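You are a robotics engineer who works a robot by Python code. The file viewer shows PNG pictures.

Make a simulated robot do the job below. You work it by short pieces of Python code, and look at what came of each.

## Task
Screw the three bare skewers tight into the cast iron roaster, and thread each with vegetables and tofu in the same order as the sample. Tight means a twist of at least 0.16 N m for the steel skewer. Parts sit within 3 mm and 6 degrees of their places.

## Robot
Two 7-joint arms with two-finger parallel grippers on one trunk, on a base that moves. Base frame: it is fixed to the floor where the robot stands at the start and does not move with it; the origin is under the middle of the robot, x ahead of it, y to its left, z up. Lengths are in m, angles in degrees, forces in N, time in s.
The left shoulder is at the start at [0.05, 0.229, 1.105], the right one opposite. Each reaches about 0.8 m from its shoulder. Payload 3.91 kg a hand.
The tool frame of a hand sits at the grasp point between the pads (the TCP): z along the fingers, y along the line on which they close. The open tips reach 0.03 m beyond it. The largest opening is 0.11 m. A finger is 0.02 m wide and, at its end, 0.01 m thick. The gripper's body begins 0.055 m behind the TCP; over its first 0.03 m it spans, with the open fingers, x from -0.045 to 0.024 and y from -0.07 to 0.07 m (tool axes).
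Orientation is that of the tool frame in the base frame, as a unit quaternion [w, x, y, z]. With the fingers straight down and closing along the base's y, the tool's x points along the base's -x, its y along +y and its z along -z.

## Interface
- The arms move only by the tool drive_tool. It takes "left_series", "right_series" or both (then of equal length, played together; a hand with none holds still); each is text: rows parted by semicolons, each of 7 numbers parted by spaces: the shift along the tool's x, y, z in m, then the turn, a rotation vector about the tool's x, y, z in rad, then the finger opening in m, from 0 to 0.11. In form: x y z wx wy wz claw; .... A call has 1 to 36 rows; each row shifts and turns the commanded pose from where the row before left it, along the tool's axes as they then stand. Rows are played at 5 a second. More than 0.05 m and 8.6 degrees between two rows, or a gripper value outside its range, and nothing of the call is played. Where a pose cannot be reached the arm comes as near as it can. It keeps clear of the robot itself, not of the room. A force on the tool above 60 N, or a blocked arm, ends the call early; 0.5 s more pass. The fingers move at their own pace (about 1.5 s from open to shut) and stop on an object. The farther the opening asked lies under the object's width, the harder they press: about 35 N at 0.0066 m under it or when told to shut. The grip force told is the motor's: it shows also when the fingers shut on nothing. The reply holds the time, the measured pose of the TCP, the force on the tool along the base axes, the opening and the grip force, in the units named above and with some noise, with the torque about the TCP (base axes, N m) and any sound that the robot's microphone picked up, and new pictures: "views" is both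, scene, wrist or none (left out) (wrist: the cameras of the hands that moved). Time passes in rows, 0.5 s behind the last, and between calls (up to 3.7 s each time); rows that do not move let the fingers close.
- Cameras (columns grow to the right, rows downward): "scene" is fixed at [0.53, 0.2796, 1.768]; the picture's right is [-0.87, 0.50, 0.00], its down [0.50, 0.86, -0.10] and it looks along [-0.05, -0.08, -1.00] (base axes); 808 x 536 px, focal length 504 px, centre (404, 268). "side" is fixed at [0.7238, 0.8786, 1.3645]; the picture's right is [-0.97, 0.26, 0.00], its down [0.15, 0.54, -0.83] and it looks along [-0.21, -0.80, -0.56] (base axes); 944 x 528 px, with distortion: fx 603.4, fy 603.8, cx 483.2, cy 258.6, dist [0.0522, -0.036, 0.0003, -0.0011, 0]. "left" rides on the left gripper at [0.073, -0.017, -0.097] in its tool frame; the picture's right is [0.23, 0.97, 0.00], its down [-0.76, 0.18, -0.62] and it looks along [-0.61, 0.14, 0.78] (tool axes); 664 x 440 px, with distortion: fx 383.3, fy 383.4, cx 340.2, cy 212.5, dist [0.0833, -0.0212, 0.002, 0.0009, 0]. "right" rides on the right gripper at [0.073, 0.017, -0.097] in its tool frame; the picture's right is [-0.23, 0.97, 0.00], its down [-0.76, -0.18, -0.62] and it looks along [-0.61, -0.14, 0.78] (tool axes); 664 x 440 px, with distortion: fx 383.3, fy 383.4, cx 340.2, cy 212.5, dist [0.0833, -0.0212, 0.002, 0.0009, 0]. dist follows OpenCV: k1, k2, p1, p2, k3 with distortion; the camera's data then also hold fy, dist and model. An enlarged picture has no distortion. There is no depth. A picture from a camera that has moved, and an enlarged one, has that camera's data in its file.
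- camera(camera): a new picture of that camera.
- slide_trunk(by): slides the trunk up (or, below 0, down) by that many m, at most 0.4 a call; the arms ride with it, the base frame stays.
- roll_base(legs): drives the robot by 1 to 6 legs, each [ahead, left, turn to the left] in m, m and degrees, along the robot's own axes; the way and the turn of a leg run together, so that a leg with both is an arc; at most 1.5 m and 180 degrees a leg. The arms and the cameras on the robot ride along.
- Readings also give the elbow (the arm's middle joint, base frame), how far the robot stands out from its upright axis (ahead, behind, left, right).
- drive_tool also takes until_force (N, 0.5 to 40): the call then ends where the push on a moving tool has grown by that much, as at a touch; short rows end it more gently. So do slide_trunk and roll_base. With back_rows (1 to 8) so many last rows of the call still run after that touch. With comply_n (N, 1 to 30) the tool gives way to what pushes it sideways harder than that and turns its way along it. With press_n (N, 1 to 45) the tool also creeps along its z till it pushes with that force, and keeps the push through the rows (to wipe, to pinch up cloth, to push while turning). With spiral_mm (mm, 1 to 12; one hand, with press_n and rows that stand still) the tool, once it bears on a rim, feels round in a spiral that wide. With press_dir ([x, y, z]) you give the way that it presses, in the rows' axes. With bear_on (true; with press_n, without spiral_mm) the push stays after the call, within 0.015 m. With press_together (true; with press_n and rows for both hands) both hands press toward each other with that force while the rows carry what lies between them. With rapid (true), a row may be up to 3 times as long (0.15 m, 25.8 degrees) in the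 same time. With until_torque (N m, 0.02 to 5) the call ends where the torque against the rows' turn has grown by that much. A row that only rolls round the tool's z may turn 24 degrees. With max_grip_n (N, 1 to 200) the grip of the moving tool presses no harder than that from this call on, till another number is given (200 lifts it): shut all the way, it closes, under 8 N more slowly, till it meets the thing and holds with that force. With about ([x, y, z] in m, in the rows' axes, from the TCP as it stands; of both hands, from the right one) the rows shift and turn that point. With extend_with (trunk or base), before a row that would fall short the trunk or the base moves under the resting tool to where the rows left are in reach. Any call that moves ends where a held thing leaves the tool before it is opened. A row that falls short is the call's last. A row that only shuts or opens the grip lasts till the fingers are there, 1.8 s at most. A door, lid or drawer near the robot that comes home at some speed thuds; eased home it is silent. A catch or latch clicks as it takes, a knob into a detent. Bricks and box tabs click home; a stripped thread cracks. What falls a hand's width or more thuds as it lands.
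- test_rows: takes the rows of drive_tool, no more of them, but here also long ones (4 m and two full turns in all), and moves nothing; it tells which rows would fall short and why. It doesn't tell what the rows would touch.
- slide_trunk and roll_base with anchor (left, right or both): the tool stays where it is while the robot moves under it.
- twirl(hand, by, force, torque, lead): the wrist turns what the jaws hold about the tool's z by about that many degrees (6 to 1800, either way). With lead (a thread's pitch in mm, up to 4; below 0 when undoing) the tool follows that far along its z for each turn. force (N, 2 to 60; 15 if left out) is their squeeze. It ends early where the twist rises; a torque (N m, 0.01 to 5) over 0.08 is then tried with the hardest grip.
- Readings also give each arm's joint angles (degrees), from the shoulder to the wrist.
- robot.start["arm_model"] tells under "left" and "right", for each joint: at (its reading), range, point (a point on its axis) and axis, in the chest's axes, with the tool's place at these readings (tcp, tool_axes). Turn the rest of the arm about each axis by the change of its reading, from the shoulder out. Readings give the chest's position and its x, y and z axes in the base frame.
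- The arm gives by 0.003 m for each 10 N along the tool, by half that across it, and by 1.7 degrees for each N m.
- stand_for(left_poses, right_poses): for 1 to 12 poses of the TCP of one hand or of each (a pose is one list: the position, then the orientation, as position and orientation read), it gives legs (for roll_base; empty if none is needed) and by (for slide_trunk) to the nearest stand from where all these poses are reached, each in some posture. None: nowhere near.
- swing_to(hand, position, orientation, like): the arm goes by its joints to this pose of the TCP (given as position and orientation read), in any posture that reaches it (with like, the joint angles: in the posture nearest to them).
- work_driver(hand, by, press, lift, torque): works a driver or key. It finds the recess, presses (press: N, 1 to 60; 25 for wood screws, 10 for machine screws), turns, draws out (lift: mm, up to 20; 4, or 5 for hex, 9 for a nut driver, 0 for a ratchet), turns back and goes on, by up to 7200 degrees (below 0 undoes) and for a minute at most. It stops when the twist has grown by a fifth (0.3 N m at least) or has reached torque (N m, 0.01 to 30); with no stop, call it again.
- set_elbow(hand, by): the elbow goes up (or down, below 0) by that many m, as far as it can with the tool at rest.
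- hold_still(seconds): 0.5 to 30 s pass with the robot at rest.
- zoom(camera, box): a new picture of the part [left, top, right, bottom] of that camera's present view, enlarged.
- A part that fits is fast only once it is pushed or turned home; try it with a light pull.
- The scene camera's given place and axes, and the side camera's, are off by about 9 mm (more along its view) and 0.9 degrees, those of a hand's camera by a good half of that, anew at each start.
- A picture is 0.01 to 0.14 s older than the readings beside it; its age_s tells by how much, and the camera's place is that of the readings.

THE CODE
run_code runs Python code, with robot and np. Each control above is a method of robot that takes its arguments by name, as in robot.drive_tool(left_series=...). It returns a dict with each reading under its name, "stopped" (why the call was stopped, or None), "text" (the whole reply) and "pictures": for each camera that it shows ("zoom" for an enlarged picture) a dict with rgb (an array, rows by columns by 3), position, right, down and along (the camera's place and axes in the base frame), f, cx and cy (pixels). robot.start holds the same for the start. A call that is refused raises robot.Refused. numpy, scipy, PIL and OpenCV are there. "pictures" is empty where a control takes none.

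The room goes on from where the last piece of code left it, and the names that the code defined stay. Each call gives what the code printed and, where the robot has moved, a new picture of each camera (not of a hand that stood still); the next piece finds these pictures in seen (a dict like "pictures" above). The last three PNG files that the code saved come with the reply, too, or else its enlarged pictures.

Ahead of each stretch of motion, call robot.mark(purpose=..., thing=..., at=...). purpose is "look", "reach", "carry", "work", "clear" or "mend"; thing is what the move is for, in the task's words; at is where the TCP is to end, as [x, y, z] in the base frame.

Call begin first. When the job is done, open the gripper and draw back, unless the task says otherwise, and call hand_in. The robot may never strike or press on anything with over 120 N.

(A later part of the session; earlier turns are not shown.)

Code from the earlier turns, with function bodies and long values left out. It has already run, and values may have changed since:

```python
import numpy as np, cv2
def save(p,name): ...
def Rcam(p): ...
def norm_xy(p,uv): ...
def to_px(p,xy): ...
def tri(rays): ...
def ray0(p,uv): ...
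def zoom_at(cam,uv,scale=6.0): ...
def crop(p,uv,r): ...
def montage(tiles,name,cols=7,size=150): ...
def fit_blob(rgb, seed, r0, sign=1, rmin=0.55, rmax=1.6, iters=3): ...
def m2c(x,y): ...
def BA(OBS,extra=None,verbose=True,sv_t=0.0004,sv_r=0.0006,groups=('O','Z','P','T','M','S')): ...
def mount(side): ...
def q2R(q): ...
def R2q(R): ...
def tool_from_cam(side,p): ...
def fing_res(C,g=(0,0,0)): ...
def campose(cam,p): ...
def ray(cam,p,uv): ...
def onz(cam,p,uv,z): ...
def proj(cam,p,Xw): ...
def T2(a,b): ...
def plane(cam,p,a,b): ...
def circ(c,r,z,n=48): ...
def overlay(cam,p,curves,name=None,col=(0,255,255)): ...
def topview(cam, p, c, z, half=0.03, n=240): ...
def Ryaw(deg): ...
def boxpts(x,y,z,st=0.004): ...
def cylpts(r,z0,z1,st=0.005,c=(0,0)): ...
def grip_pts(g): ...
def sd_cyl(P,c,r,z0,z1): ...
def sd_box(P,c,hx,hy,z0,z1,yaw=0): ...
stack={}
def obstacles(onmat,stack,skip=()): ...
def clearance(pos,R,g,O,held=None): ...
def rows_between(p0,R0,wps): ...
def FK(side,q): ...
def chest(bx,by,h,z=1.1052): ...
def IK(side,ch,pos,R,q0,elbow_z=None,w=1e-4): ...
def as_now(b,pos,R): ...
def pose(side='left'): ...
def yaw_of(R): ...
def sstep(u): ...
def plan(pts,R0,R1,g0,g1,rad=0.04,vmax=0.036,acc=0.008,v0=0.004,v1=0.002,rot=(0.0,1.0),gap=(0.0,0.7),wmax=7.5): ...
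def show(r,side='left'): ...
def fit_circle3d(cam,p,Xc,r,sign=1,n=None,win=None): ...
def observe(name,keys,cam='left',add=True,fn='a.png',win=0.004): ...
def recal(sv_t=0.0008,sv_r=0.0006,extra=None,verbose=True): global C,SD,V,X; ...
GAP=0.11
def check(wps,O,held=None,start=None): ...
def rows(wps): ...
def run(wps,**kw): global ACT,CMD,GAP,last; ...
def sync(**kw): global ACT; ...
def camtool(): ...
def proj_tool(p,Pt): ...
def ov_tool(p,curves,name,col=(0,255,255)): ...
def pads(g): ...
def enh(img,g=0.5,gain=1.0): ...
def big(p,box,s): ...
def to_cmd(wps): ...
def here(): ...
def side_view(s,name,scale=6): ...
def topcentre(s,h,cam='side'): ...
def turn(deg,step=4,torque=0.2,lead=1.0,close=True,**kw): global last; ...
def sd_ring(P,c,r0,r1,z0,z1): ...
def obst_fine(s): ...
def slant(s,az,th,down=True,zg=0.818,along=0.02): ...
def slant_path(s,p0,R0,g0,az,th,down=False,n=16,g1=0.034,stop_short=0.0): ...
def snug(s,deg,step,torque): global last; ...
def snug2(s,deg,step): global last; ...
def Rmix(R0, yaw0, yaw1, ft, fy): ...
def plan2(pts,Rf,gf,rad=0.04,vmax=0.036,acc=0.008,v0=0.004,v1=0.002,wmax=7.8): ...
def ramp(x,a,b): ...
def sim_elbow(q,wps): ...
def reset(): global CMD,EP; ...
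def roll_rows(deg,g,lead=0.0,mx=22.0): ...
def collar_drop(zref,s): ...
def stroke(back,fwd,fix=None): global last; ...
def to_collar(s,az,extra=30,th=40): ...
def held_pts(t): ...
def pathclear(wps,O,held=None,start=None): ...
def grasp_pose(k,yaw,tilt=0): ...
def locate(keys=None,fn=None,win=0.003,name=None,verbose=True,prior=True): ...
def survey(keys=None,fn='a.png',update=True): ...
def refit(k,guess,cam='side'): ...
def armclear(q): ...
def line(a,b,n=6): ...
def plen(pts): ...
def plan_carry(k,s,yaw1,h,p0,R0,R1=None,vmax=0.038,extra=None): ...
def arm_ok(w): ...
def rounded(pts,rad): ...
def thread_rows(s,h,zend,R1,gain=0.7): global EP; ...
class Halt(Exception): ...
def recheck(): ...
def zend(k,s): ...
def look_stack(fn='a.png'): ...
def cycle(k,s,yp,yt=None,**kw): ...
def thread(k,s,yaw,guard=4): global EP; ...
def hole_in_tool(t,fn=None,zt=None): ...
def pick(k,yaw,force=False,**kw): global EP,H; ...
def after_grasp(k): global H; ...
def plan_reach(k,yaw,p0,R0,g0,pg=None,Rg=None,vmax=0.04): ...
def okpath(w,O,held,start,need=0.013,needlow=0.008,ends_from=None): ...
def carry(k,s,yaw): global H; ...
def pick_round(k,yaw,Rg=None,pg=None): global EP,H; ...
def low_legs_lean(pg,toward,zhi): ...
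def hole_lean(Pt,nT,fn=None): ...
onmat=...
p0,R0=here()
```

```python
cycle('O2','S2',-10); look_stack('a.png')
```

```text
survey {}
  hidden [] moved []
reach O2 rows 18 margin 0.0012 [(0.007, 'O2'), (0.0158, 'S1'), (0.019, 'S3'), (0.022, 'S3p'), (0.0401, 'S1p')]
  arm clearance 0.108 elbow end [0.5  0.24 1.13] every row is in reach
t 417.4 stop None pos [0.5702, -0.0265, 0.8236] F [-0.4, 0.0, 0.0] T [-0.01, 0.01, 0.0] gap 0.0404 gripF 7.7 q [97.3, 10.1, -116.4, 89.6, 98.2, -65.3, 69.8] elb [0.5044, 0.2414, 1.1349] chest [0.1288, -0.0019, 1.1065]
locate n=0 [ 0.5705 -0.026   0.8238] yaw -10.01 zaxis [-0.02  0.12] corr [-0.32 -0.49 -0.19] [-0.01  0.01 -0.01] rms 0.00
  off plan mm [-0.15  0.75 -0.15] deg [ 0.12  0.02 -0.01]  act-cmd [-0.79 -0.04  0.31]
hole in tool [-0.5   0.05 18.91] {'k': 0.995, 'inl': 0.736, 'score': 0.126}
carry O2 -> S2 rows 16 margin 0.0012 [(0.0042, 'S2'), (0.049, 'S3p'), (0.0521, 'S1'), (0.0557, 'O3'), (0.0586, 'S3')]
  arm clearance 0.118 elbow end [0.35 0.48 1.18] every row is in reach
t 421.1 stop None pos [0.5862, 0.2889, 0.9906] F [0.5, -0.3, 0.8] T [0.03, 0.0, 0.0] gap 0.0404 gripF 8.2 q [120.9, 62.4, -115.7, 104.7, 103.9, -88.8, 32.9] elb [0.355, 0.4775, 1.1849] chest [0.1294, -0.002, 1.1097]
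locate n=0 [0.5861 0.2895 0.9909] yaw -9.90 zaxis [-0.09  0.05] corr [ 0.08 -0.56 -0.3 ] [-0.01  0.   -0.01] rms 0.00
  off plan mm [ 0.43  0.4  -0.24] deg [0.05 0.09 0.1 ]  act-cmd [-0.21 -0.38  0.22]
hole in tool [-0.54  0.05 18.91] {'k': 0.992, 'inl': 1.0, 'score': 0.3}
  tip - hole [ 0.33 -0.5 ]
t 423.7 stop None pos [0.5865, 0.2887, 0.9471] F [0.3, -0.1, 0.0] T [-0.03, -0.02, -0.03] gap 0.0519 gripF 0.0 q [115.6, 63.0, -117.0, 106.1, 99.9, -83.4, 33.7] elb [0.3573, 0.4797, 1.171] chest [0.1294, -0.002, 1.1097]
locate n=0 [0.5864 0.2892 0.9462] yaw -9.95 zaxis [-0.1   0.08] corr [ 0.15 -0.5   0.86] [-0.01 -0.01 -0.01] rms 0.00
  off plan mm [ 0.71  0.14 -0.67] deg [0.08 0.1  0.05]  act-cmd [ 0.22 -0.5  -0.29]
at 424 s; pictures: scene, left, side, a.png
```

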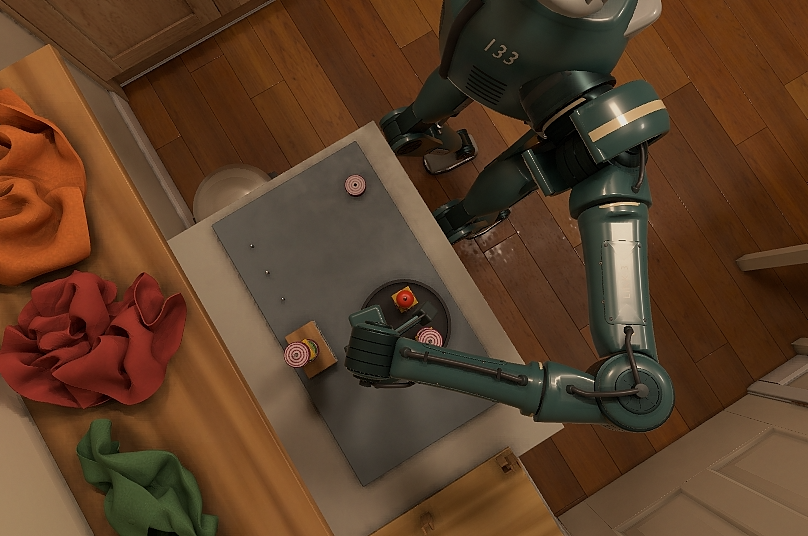

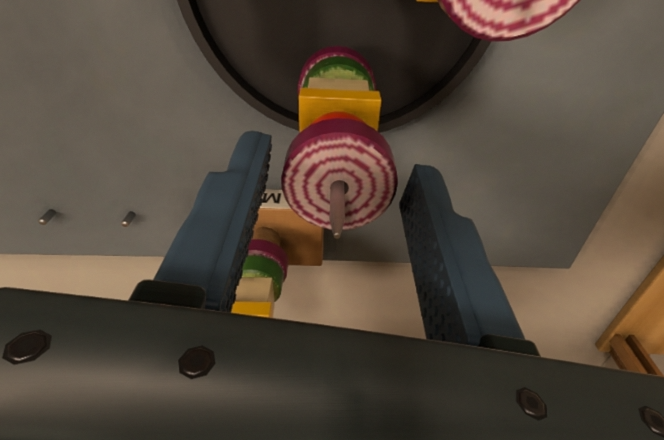

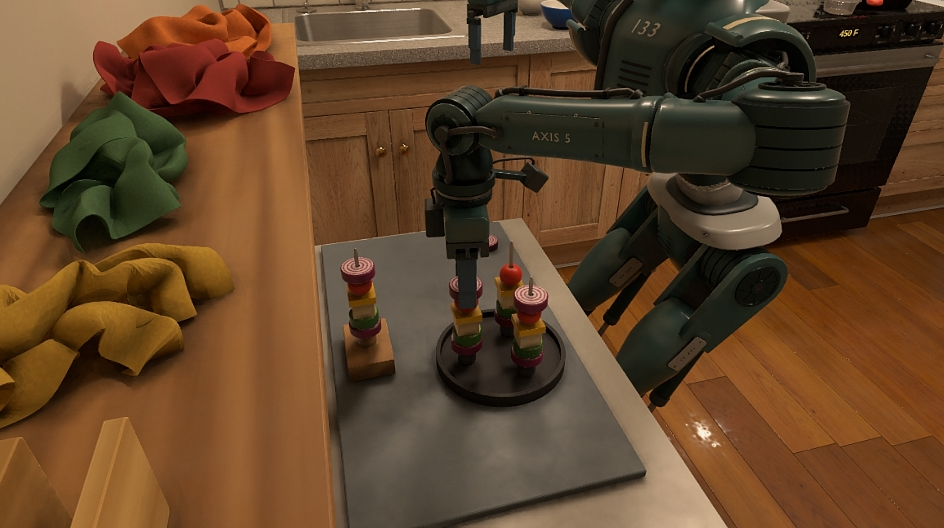

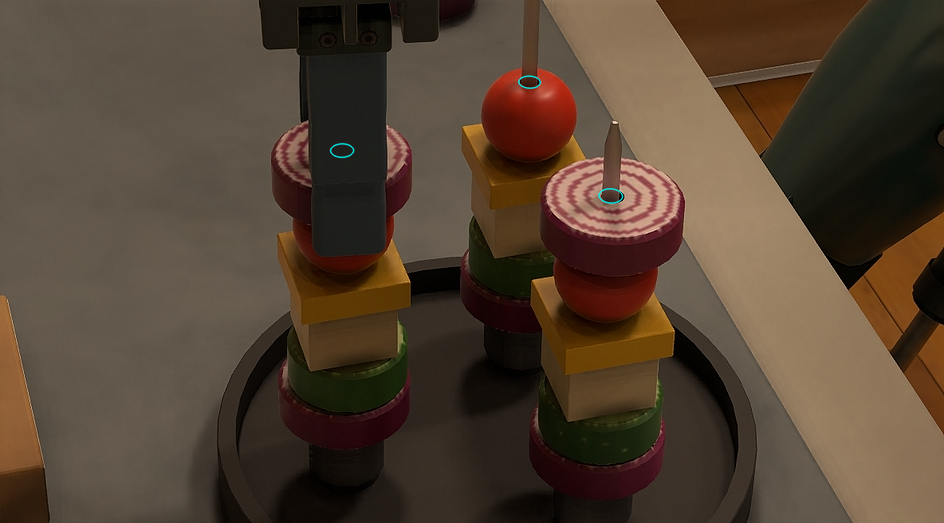

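```python
cycle('O3','S1',-10); look_stack('a.png')
```

```text
survey {}
  hidden [] moved []
reach O3 rows 16 margin 0.0012 [(0.007, 'O3'), (0.0188, 'S2'), (0.0226, 'S2p'), (0.0351, 'S1'), (0.0439, 'S1p')]
  arm clearance 0.108 elbow end [0.5  0.28 1.14] every row is in reach
t 428.6 stop None pos [0.4814, 0.0076, 0.8238] F [-0.1, -0.2, 0.5] T [0.0, -0.03, 0.01] gap 0.0398 gripF 9.1 q [101.0, 16.3, -119.1, 112.8, 90.2, -62.2, 87.6] elb [0.4954, 0.2708, 1.1539] chest [0.1285, -0.0026, 1.1062]
locate n=0 [0.4813 0.0074 0.8241] yaw -9.97 zaxis [-0.03 -0.03] corr [ 0.13  0.16 -0.33] [0. 0. 0.] rms 0.00
  off plan mm [-0.08 -0.13  0.19] deg [-0.03  0.03  0.03]  act-cmd [-0.29 -0.77  0.28]
hole in tool [-0.16 -0.05 19.23] {'k': 0.974, 'inl': 0.611, 'score': 0.101}
  hole taken from the map [-6.13927359e-05  0.00000000e+00  1.92305393e-02]
carry O3 -> S1 rows 14 margin 0.0012 [(0.0041, 'S1'), (0.044, 'S3p'), (0.0484, 'S2p'), (0.0484, 'S3'), (0.0553, 'S2')]
  arm clearance 0.120 elbow end [0.34 0.49 1.18] every row is in reach
t 431.8 stop None pos [0.5157, 0.2499, 0.9911] F [0.0, 0.6, -0.8] T [0.03, -0.03, 0.01] gap 0.0396 gripF 8.0 q [123.9, 66.2, -114.4, 121.9, 104.9, -89.2, 46.6] elb [0.3356, 0.4883, 1.1814] chest [0.1288, -0.0023, 1.1065]
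locate n=0 [0.5156 0.2502 0.9909] yaw -10.03 zaxis [-0.05  0.03] corr [ 0.1  -0.31  0.18] [-0. -0. -0.] rms 0.00
  off plan mm [ 0.56  0.73 -0.18] deg [ 0.03  0.05 -0.03]  act-cmd [ 0.35  0.09 -0.09]
hole in tool [-0.25  0.04 19.23] {'k': 0.994, 'inl': 1.0, 'score': 0.3}
  tip - hole [ 0.58 -0.87]
t 434.4 stop None pos [0.5145, 0.2508, 0.9481] F [-0.4, -0.5, -0.2] T [0.02, -0.01, -0.01] gap 0.0518 gripF 0.1 q [120.8, 66.3, -119.1, 123.6, 99.8, -83.2, 47.5] elb [0.3363, 0.4919, 1.1703] chest [0.1284, -0.0021, 1.1061]
locate n=0 [0.5147 0.2506 0.9475] yaw -9.98 zaxis [-0.08 -0.04] corr [-0.23  0.17  0.6 ] [ 0. -0.  0.] rms 0.00
  off plan mm [-0.11  1.15  0.27] deg [-0.04  0.08  0.02]  act-cmd [-0.13  0.77  0.3 ]
at 434 s; pictures: scene, left, side, a.png
```

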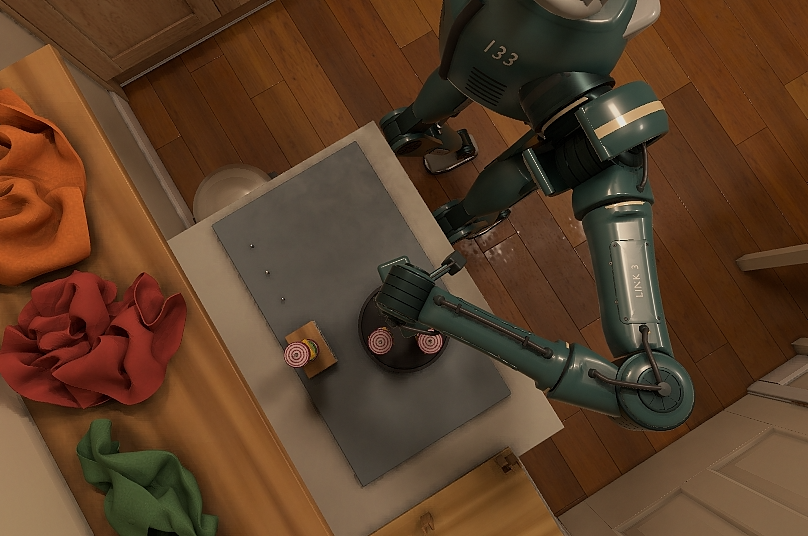

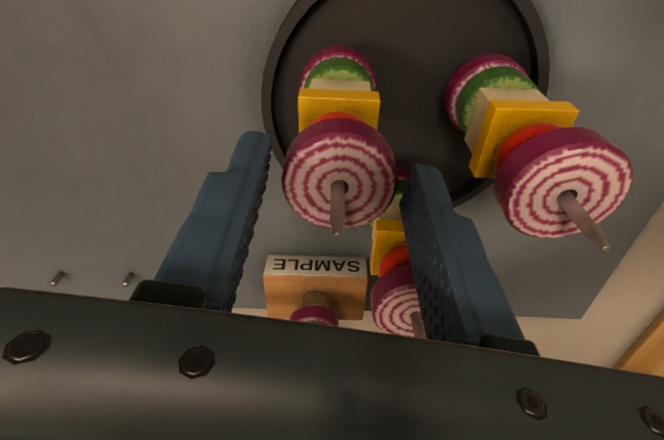

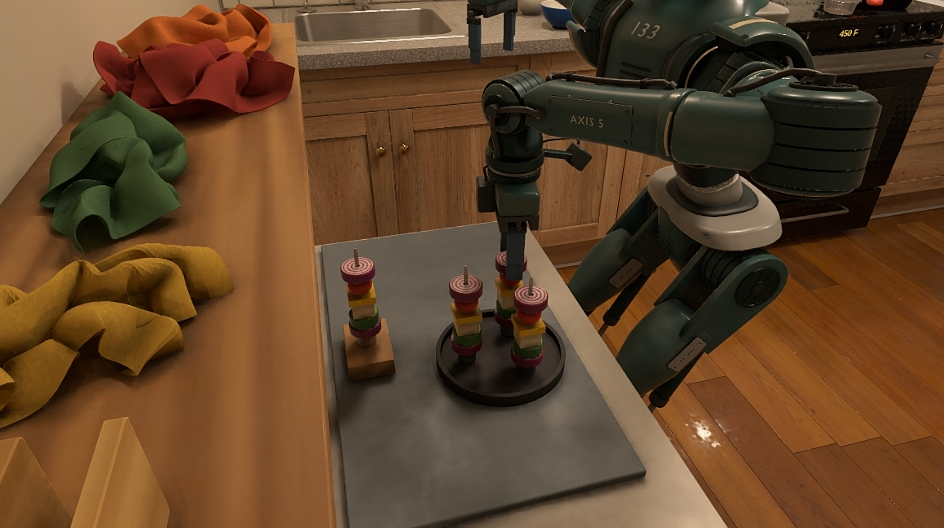

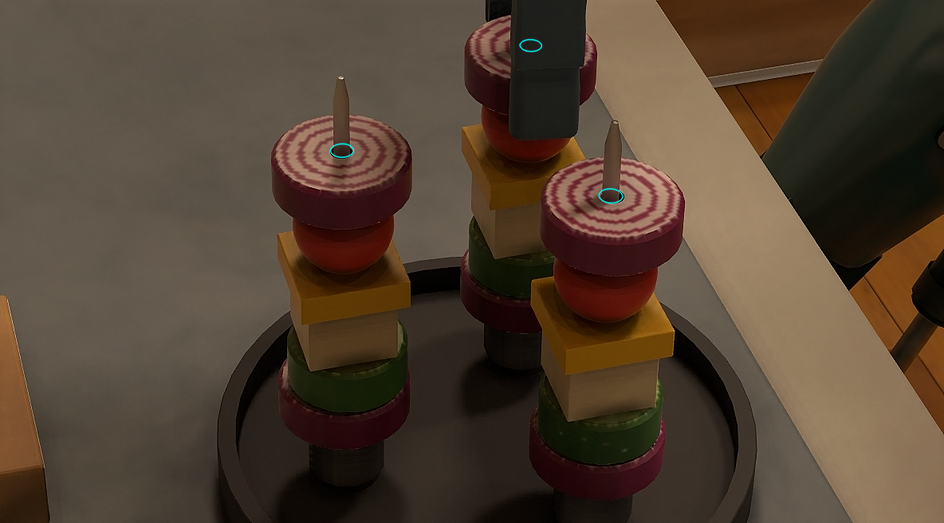

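```python
p0,R0=here(); g0=GAP
pe=np.array([0.42,0.25,1.07])
w=plan2([p0,np.r_[p0[:2],1.04],pe],lambda x,L:R0,lambda x,L:g0+(0.08-g0)*ramp(x,0.06,L-0.02),rad=[(0.04,0.04)],vmax=0.036,acc=0.007)
O=obstacles(onmat,stack)
print([np.round(x[0],3).tolist() for x in w]); print(pathclear(w,O,None,(p0,R0,g0))[:5])
if arm_ok(w):
    robot.mark(purpose='clear',thing='the threaded skewers',at=[float(v) for v in pe])
    run(w)
    look_stack('a.png')
    z=zoom_at('side',(440,315),3.2); save(z,'b.png')
    z=zoom_at('scene',(365,330),3.6); save(z,'c.png')
```

```text
[[0.515, 0.25, 0.954], [0.515, 0.25, 0.968], [0.515, 0.25, 0.988], [0.513, 0.25, 1.015], [0.501, 0.25, 1.038], [0.477, 0.25, 1.052], [0.453, 0.25, 1.059], [0.436, 0.25, 1.065], [0.425, 0.25, 1.068], [0.42, 0.25, 1.07]]
[(0.0016, 'S1p'), (0.02, 'S3p'), (0.0231, 'S1'), (0.0317, 'S2p'), (0.0365, 'S3')]
  arm clearance 0.153 elbow end [0.29 0.51 1.19] every row is in reach
t 436.8 stop None pos [0.4204, 0.2501, 1.0701] F [-0.3, -0.2, 0.8] T [0.0, 0.01, 0.02] gap 0.08 gripF 0.1 q [138.4, 73.5, -105.2, 134.2, 121.7, -102.8, 56.5] elb [0.2883, 0.5101, 1.1833] chest [0.1285, -0.0021, 1.1064]
at 437 s; pictures: scene, left, side, a.png, b.png, c.png
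```

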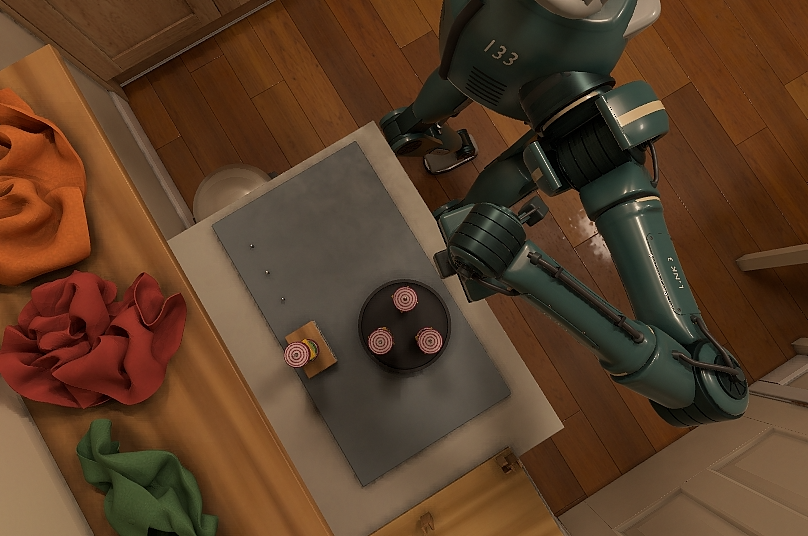

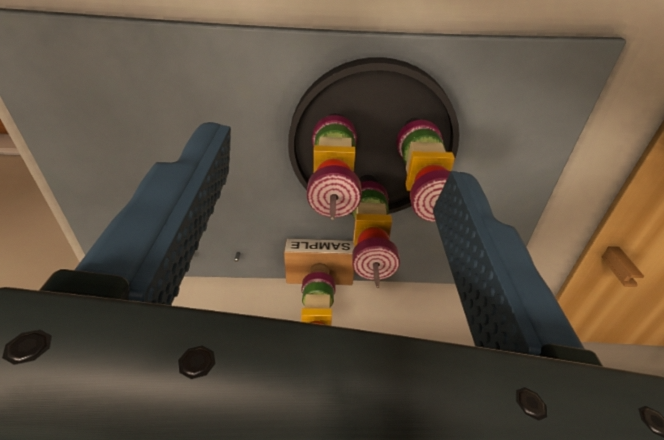

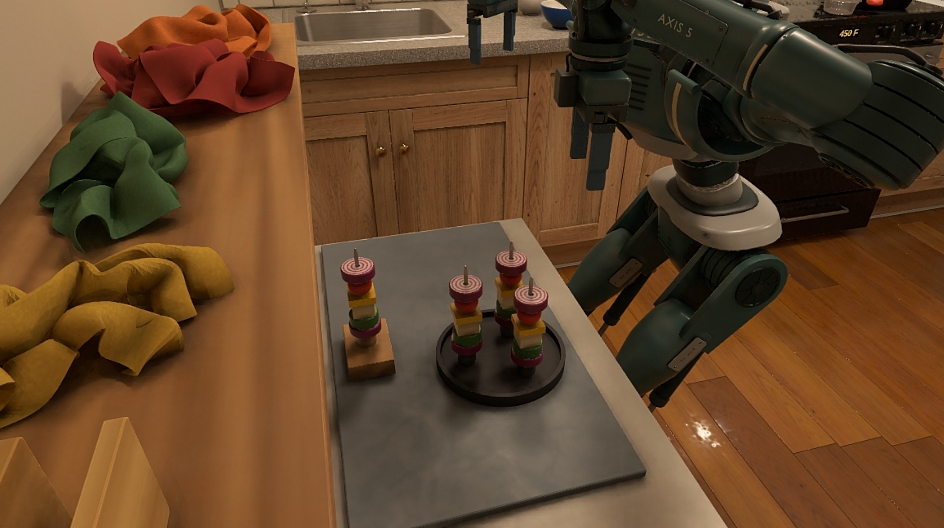

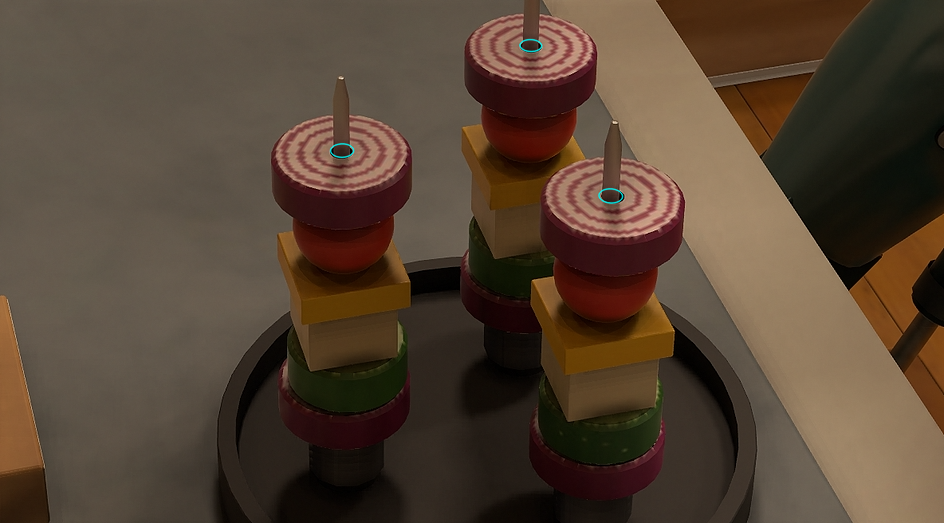

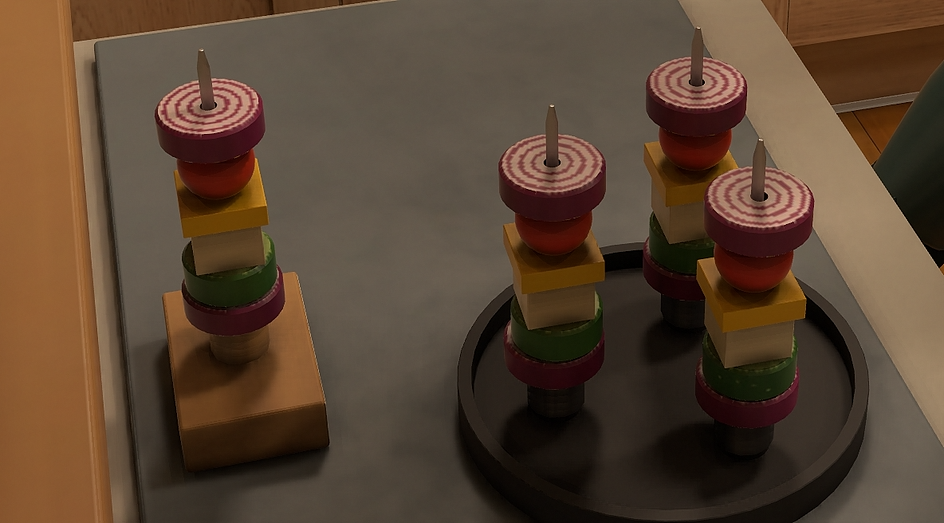

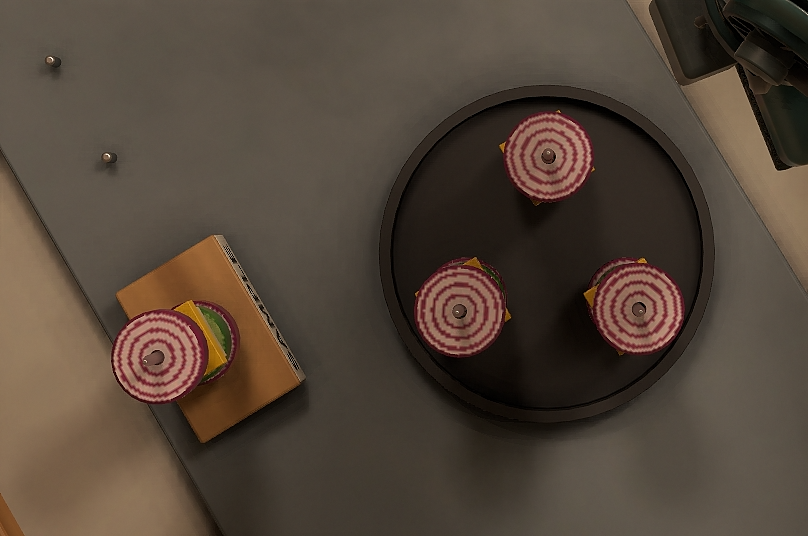

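Request:
hand_in()

```text
Handed in.
```

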